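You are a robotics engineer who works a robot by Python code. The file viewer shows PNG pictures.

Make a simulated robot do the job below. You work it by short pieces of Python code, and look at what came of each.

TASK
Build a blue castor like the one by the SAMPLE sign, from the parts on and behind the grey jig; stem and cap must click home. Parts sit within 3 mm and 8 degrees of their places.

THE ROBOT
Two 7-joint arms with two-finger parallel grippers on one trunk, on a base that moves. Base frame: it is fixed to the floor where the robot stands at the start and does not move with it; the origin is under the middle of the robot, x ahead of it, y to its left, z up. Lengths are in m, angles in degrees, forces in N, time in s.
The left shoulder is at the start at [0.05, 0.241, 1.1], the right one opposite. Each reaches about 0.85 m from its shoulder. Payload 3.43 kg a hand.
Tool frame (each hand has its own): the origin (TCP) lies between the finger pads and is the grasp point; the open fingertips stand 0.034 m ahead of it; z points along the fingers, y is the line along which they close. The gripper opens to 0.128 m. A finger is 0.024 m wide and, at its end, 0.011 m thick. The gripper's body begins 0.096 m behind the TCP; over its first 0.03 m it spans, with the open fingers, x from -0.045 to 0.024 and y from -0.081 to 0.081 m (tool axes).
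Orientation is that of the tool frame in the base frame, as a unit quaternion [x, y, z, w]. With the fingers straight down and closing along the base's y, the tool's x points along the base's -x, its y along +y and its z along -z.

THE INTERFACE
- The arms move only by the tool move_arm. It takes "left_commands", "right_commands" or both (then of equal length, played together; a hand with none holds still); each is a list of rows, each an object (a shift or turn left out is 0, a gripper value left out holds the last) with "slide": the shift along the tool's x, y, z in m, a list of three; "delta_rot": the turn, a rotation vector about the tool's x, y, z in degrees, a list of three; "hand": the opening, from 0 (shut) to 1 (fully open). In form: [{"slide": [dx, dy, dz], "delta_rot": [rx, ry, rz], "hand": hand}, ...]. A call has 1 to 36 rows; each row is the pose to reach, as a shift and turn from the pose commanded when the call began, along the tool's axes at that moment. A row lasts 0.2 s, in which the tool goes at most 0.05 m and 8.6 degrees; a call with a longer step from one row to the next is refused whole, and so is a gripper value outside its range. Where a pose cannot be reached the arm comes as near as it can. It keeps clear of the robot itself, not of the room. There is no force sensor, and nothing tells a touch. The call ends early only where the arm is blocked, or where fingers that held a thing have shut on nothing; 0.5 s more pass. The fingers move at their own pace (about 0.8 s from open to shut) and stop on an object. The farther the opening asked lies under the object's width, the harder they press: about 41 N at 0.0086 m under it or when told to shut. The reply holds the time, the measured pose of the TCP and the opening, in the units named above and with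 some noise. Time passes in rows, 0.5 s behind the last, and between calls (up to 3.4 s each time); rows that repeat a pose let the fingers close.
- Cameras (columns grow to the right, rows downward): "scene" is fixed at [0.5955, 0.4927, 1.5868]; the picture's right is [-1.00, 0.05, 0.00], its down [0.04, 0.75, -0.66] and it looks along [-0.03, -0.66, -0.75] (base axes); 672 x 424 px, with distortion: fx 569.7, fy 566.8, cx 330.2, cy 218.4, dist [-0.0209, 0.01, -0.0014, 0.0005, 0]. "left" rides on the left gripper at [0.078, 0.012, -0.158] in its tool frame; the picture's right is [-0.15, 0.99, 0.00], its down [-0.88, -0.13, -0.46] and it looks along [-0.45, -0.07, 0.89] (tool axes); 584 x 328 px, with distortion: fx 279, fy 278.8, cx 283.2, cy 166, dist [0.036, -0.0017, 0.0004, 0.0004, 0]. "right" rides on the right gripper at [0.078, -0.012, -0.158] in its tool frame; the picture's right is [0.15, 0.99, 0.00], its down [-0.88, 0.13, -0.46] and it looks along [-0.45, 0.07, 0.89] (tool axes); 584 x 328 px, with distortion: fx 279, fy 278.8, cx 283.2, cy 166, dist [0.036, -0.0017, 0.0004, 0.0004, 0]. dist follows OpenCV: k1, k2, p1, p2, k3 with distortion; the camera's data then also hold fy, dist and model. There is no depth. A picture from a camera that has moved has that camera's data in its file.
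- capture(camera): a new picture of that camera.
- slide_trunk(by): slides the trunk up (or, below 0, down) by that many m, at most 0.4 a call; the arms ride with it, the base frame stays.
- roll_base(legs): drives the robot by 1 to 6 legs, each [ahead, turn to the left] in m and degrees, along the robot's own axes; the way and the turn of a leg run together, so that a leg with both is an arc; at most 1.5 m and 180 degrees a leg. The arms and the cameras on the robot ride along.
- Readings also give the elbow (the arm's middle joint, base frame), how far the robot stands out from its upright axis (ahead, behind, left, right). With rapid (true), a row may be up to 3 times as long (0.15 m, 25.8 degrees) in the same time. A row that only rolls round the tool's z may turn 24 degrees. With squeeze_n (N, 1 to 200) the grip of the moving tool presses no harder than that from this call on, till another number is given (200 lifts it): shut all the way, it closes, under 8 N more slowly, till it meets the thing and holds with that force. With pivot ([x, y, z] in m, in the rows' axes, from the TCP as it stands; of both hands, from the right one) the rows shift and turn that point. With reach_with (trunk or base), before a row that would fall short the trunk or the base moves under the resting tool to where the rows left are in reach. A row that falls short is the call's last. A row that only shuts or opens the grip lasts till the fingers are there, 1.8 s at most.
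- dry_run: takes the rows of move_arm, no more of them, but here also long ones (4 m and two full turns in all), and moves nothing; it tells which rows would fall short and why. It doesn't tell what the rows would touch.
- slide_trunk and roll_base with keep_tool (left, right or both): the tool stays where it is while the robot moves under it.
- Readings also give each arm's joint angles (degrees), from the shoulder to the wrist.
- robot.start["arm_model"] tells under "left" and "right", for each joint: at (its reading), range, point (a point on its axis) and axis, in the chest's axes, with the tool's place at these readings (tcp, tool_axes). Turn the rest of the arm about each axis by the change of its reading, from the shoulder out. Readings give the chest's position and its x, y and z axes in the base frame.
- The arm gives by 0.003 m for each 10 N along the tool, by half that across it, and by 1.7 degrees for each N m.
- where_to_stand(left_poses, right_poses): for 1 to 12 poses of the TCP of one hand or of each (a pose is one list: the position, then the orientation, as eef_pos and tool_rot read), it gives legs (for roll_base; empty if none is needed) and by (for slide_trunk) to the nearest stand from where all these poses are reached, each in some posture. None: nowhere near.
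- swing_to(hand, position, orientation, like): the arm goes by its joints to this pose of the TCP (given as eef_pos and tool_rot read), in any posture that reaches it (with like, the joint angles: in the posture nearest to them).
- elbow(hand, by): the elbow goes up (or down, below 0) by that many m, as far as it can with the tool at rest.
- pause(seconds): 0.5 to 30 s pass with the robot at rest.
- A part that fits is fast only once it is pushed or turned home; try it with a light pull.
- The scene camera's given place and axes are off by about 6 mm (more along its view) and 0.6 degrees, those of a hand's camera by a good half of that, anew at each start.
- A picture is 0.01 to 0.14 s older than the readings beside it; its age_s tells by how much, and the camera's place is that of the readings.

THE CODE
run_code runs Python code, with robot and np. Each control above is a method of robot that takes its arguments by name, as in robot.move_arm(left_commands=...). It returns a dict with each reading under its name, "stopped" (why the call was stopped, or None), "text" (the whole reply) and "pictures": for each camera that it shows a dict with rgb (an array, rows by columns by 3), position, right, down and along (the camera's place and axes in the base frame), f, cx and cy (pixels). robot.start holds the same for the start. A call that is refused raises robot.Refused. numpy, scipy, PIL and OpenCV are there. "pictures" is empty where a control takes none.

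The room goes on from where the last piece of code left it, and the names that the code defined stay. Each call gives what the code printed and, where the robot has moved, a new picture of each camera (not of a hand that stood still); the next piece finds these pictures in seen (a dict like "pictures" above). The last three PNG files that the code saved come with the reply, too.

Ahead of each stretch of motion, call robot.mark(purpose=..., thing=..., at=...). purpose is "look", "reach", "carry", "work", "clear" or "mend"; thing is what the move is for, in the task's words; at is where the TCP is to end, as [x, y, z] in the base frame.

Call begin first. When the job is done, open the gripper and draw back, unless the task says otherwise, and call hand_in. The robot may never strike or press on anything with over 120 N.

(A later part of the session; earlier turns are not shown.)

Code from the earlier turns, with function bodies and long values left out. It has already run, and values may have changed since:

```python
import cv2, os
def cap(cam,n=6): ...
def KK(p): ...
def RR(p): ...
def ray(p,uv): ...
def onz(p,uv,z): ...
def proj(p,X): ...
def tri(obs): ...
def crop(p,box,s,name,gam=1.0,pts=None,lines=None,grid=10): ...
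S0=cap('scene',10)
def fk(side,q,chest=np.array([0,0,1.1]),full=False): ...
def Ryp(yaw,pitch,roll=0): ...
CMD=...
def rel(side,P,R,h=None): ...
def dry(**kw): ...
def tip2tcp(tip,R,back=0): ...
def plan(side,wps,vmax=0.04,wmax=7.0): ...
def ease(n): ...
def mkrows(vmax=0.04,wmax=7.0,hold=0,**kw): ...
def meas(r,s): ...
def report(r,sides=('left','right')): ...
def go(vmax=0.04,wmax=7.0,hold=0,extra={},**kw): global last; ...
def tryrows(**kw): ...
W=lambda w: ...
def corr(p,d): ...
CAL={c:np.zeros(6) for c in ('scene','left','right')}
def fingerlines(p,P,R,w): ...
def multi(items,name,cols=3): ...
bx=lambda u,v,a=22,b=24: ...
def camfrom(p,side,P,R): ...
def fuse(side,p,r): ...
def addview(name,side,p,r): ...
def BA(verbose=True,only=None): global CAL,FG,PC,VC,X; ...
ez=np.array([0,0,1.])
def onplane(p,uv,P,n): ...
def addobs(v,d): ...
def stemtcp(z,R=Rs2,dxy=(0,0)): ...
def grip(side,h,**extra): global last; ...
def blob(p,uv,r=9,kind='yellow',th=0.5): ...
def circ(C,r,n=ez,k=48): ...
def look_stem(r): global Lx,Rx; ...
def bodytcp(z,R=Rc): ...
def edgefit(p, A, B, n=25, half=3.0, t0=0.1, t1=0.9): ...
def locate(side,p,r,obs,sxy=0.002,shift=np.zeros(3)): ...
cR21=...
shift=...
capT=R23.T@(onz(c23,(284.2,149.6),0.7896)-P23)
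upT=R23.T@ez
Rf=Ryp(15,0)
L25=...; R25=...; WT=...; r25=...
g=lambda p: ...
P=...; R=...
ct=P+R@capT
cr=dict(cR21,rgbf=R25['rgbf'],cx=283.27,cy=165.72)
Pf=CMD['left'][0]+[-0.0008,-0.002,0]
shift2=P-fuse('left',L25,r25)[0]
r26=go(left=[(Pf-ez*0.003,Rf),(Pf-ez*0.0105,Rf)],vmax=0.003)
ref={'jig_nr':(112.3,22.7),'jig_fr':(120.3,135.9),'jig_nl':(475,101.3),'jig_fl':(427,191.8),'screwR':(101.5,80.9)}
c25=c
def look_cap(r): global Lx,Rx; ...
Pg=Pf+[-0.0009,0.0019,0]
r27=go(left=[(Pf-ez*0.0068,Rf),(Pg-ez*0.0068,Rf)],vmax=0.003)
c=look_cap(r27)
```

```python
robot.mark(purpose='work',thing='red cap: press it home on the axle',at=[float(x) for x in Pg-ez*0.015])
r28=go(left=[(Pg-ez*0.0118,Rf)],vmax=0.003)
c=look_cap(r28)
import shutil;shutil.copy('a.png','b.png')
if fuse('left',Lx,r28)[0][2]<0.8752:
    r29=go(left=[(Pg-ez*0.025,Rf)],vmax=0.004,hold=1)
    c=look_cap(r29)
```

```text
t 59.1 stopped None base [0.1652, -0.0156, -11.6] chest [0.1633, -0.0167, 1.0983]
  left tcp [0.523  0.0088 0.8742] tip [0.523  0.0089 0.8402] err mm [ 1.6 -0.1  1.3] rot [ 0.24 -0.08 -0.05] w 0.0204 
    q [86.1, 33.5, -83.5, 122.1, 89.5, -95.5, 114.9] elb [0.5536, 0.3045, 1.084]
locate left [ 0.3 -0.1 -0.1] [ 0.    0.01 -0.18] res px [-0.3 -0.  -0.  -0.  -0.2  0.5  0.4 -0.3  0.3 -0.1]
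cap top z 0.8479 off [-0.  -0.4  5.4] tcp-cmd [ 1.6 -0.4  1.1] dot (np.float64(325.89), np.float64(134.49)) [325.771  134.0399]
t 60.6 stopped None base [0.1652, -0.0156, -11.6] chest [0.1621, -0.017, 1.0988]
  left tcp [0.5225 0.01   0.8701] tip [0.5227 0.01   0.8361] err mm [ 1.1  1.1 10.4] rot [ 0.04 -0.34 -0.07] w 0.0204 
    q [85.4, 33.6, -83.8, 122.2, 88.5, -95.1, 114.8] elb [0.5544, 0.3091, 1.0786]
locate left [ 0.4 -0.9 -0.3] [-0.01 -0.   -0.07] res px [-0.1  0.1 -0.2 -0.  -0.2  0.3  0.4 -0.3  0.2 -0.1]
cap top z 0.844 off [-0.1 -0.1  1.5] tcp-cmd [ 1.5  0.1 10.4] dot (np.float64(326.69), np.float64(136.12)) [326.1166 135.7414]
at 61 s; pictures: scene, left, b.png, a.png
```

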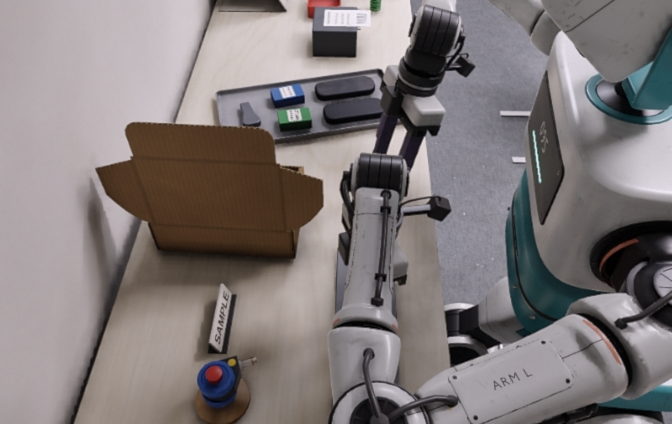

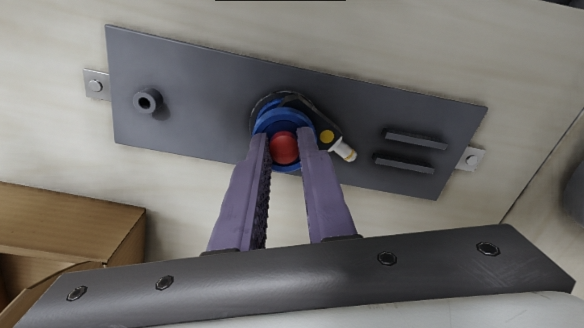

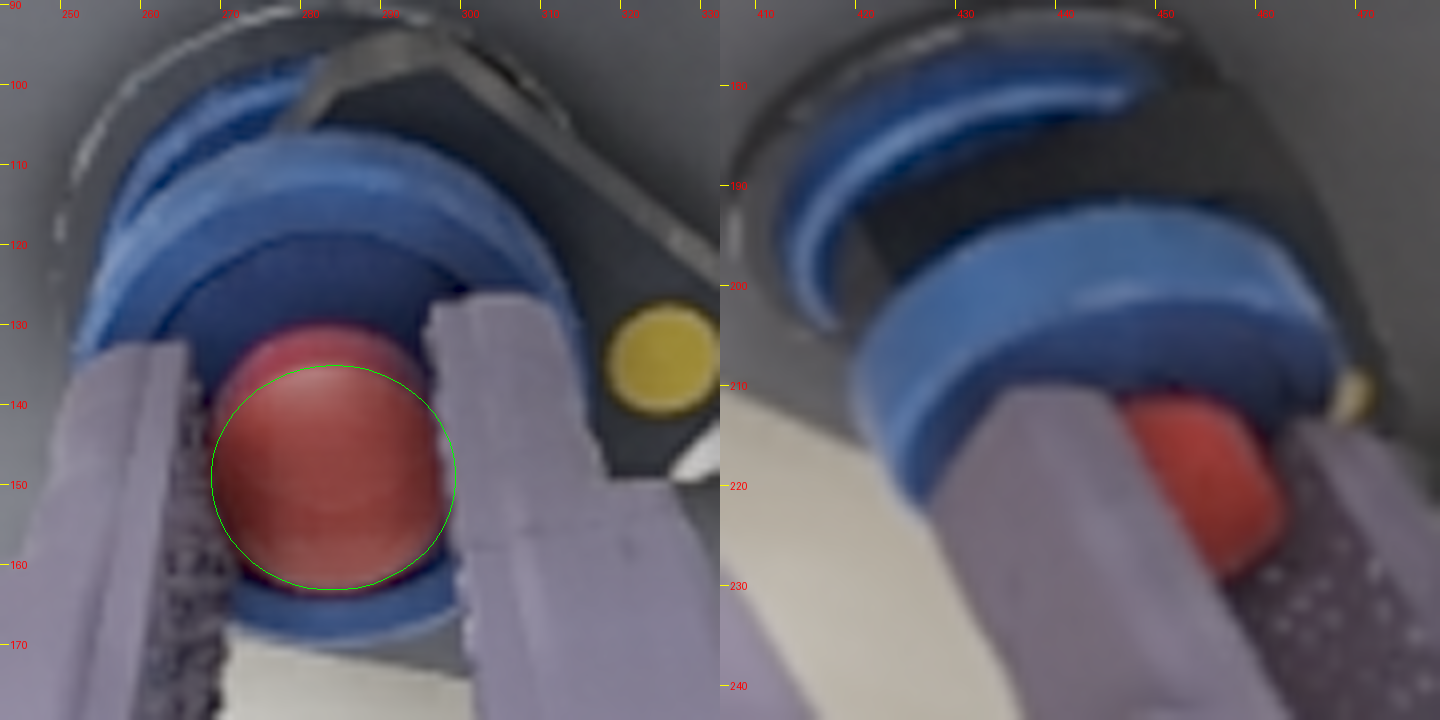

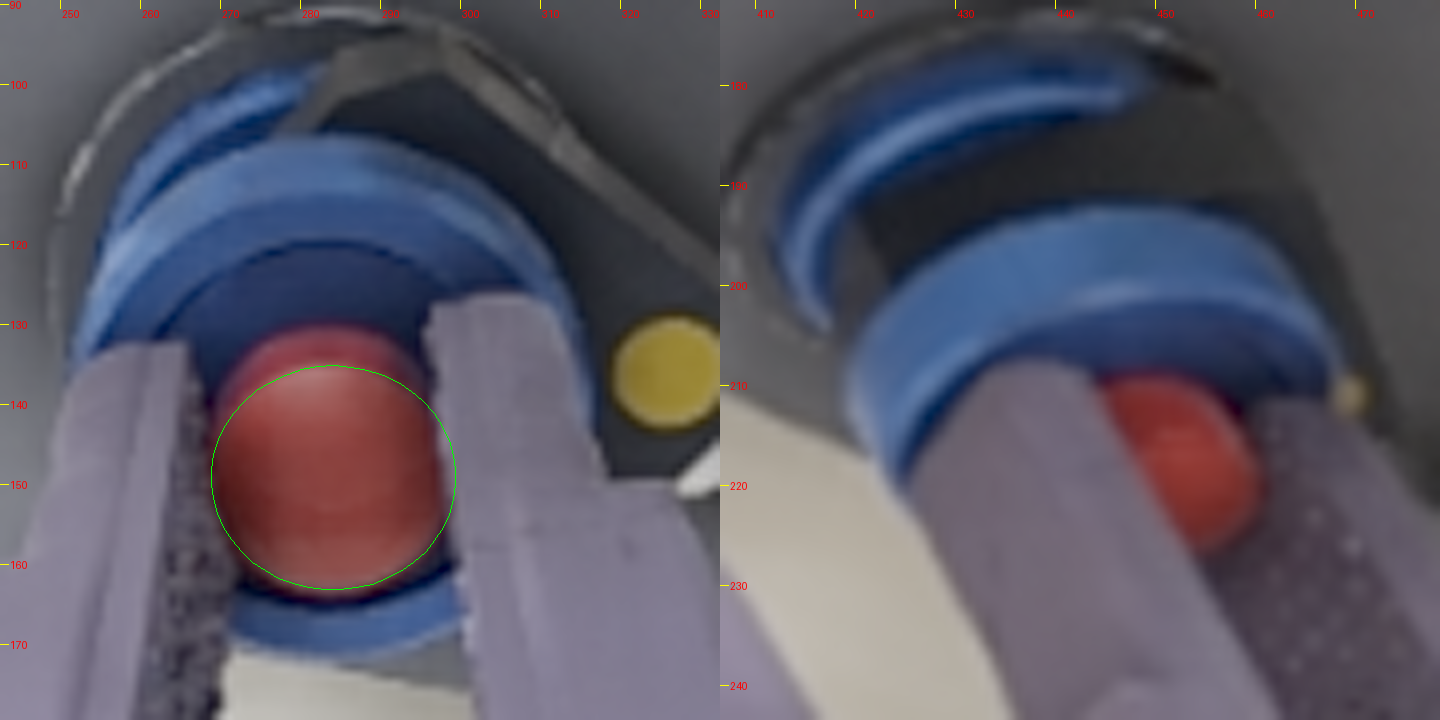

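```python
Lpress,Rpress=Lx,Rx
robot.mark(purpose='work',thing='red cap: light pull to check that it clicked home',at=[float(x) for x in Pg-ez*0.0116])
r30=go(left=[(Pg-ez*0.0116,Rf)],vmax=0.006)
c=look_cap(r30)
multi([(Rpress,bx(440,203,36,36),10,.6),(Rx,bx(440,203,36,36),10,.6)],'b.png',2)
```

```text
t 61.7 stopped None base [0.1652, -0.0156, -11.6] chest [0.1629, -0.0165, 1.0973]
  left tcp [0.5224 0.0087 0.872 ] tip [0.5225 0.0088 0.838 ] err mm [ 1.  -0.2 -1.1] rot [ 0.14 -0.21 -0.05] w 0.0204 
    q [85.8, 33.3, -83.4, 122.1, 89.2, -95.7, 115.1] elb [0.5524, 0.3055, 1.084]
locate left [ 0.5 -0.3  0.7] [ 0.02  0.02 -0.05] res px [-0.5 -0.1 -0.  -0.2 -0.1  0.4  0.5 -0.2  0.3  0.2]
cap top z 0.8468 off [-0.1 -0.4  4.4] tcp-cmd [ 1.5 -0.3 -0.2] dot (np.float64(326.74), np.float64(136.29)) [325.8593 134.5849]
at 62 s; pictures: scene, left, a.png, b.png
```

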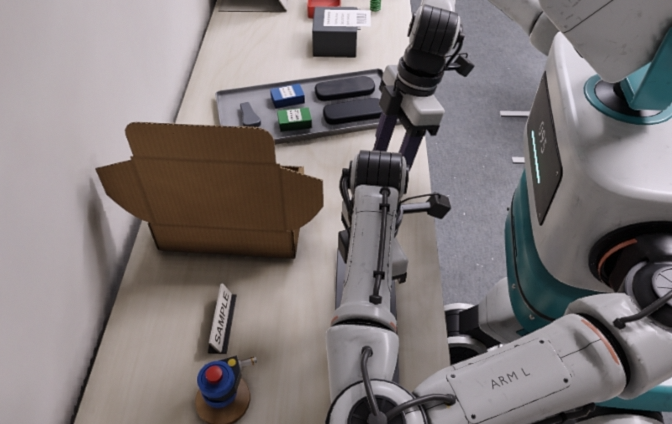

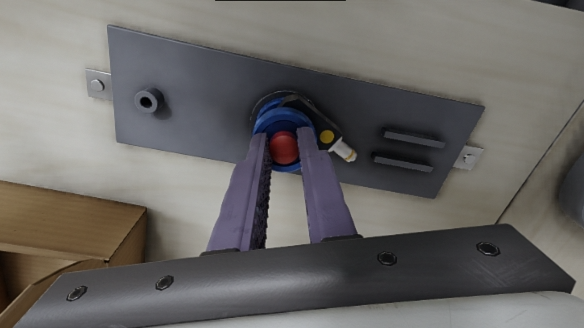

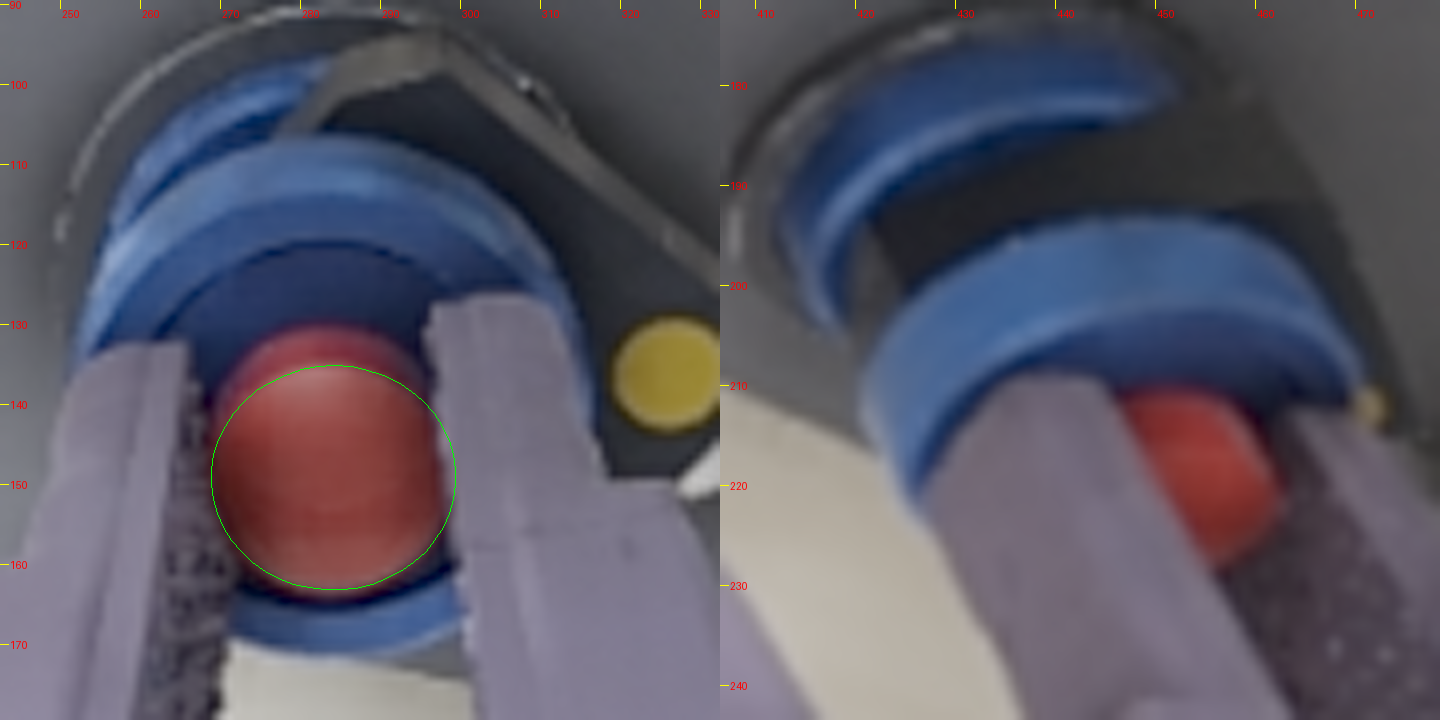

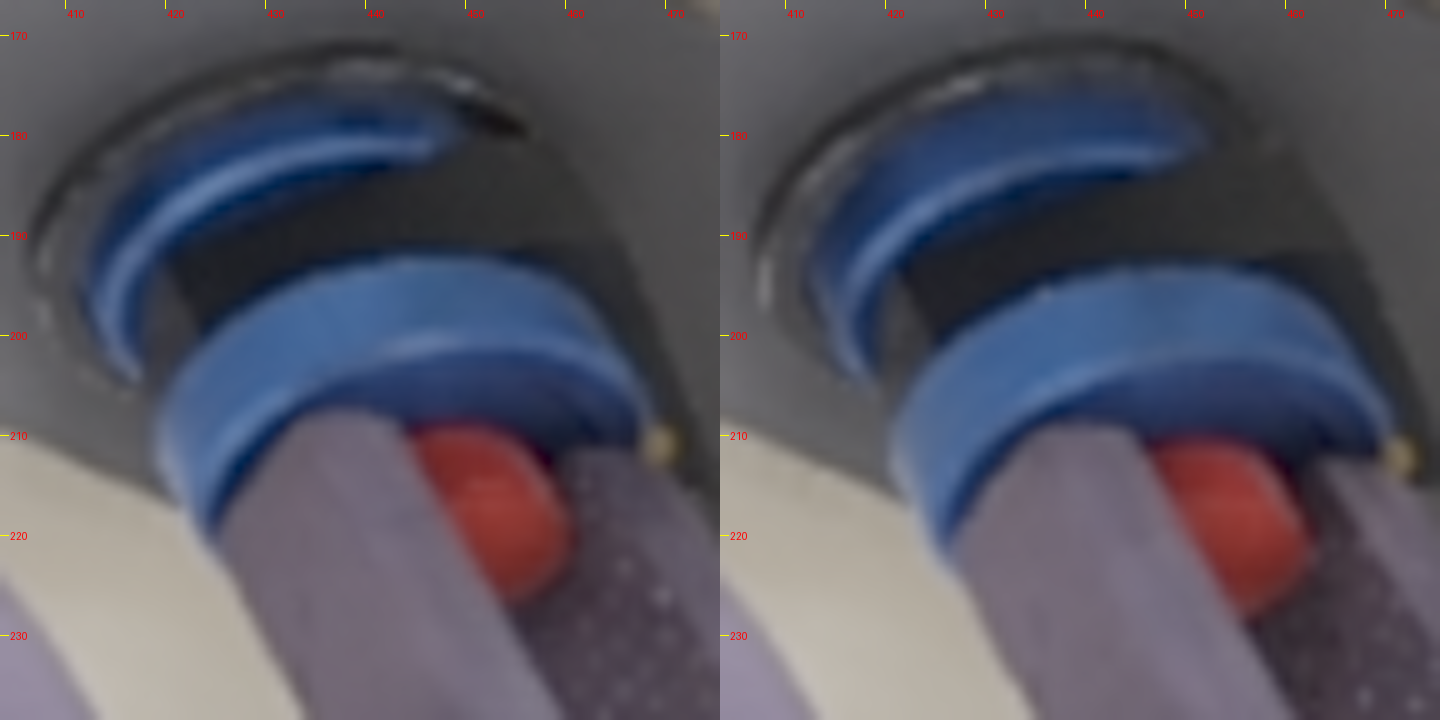

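```python
Pd=Pg-ez*0.0148
robot.mark(purpose='work',thing='castor: ease the pull and seat it in its nest',at=[float(x) for x in Pd])
go(left=[(Pd,Rf)],vmax=0.004)
end=np.array([0.585,0.15,0.985])
robot.mark(purpose='clear',thing='finished castor',at=[float(x) for x in end])
r=grip('left',W(0.05));assert r['left_gripper_width']>0.04
path=[(Pd+ez*0.04,Rf,W(0.07)),(end,Ryp(-5,0),W(0.128))]
rows,_=mkrows(left=path);t=robot.dry_run(**rows)['text'];print(t)
if t.startswith('every'):
    r31=go(left=path)
    L31=cap('left');R31=cap('right');S31=cap('scene')
    P,R,c=locate('left',L31,r31,{},shift=shift2)
    u,v=proj(c,[0.5236,0.02,0.825])[0]
    multi([(L31,bx(max(u,46),max(v,46),45,45),8,.6),(R31,bx(443,208,45,45),8,.6)],'a.png',2)
    multi([(S31,bx(366,315,45,45),8,.6),(S31,bx(222,379,45,45),8,.6)],'b.png',2)
```

```text
t 62.3 stopped None base [0.1652, -0.0156, -11.6] chest [0.1629, -0.0165, 1.0975]
  left tcp [0.5228 0.0086 0.871 ] tip [0.5229 0.0086 0.837 ] err mm [ 1.4 -0.3  1.1] rot [ 0.03 -0.23 -0.05] w 0.0204 
    q [85.5, 33.5, -83.6, 122.1, 88.8, -95.4, 114.9] elb [0.5534, 0.3063, 1.0797]
t 63.0 stopped None base [0.1652, -0.0156, -11.6] chest [0.1628, -0.0165, 1.0975]
  left tcp [0.5228 0.0097 0.8703] tip [0.5229 0.0097 0.8363] err mm [1.4 0.8 0.4] rot [ 0.03 -0.23 -0.05] w 0.0495 
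    q [85.5, 33.5, -83.6, 122.3, 88.8, -95.4, 115.0] elb [0.5533, 0.3061, 1.0789]
every row is in reach
t 65.3 stopped None base [0.1652, -0.0156, -11.6] chest [0.1624, -0.0165, 1.0989]
  left tcp [0.5873 0.1497 0.9867] tip [0.5871 0.1497 0.9527] err mm [ 2.3 -0.3  1.7] rot [ 0.01  0.34 -0.04] w 0.1255 
    q [98.3, 57.3, -75.7, 116.5, 104.2, -106.9, 68.5] elb [0.4893, 0.4186, 1.1321]
locate left [ 0.1 -1.  -0.2] [0. 0. 0.] res px []
at 65 s; pictures: scene, left, a.png, b.png
```

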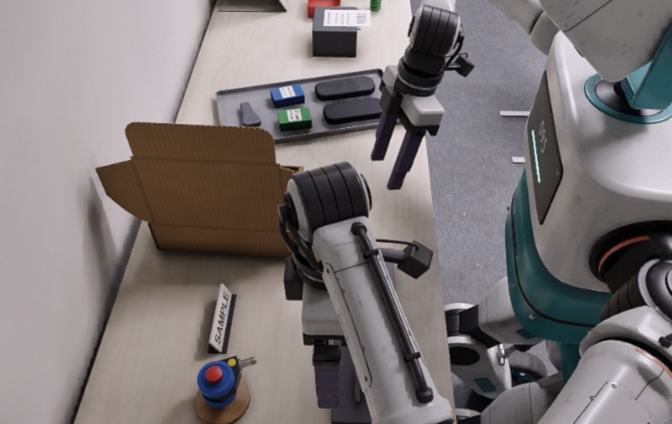

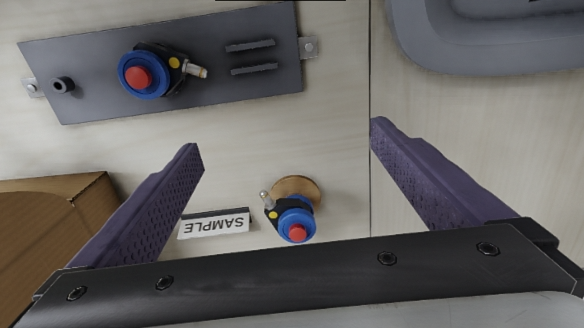

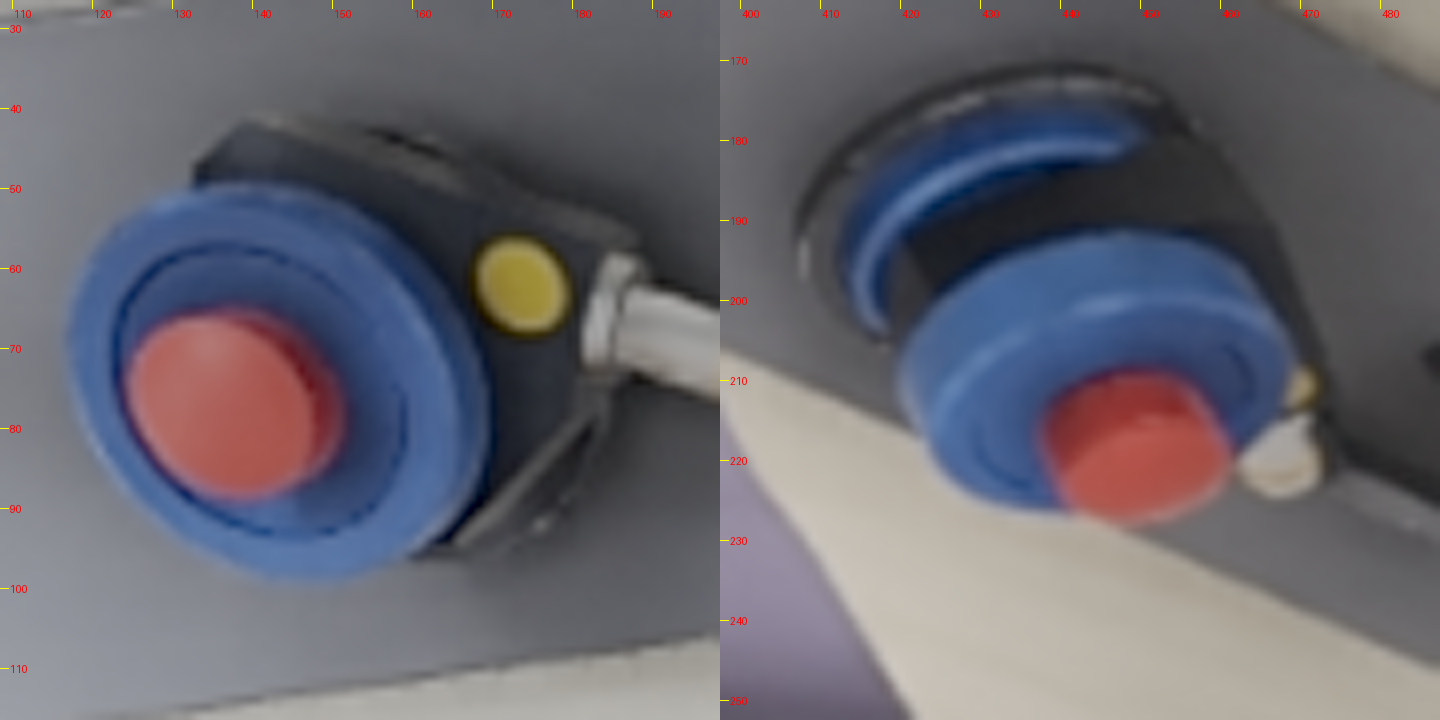

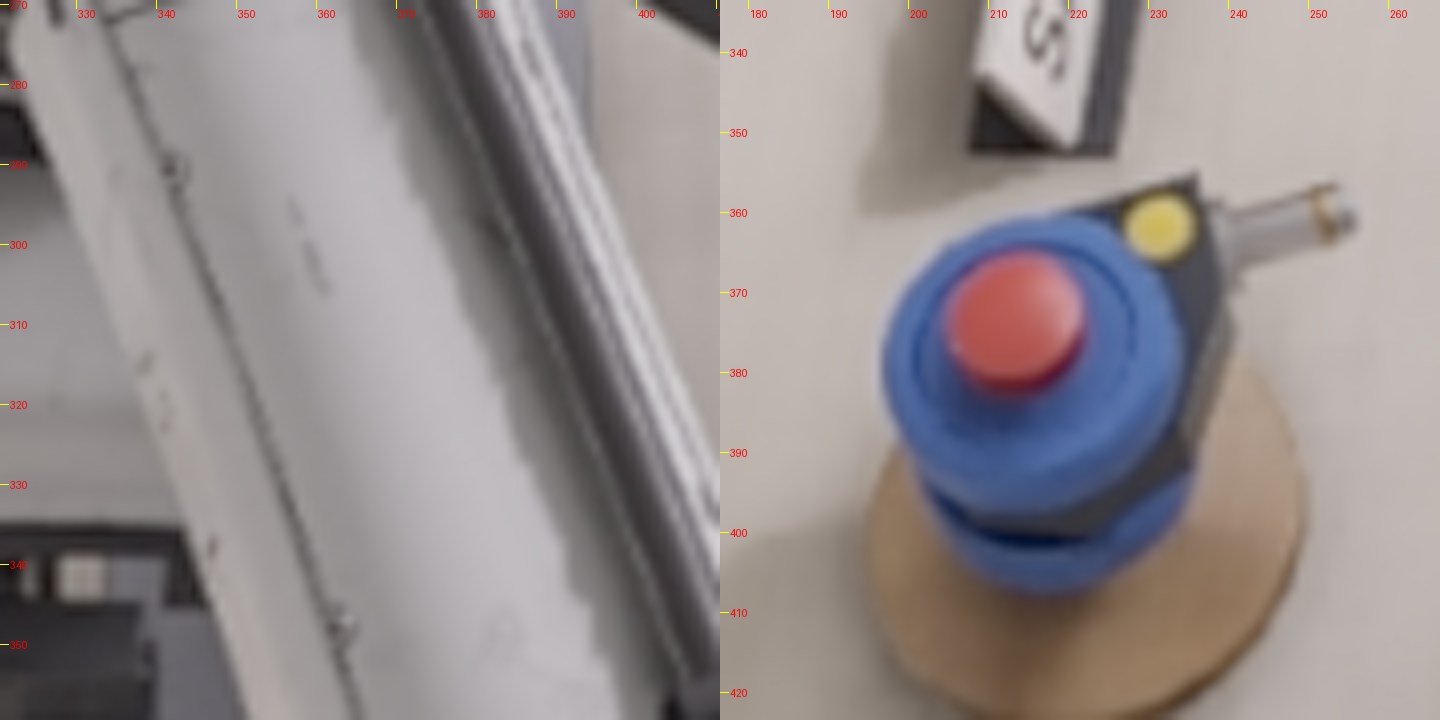

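```python
ct,e=tri([(c,(136.2,77.5)),(cR21,(450.2,221.7))]);print('cap top',ct,e)
dt=onz(c,blob(L31,(174,62),9)[0],0.819)
print('built: cap above dot',ct[2]-0.819,'dot radius',np.linalg.norm((dt-ct)[:2]))
print('sample:',X['scap'][2]-X['sdot'][2],np.linalg.norm((X['scap']-X['sdot'])[:2]))
print('sample unmoved',blob(S0,(231,362),7)[0],blob(S31,(231,362),7)[0])
```

```text
cap top [0.523  0.0085 0.8449] [array([ 0. , -0.5]), array([-0.4,  0.3])]
built: cap above dot 0.02585791304555074 dot radius 0.033356961532415935
sample: 0.024283323841304938 0.03395435569228625
sample unmoved (np.float64(231.62), np.float64(361.76)) (np.float64(231.61), np.float64(361.76))
at 65 s; pictures: none, as the robot has not moved
```

Request:
hand_in()

```text
Handed in.
```

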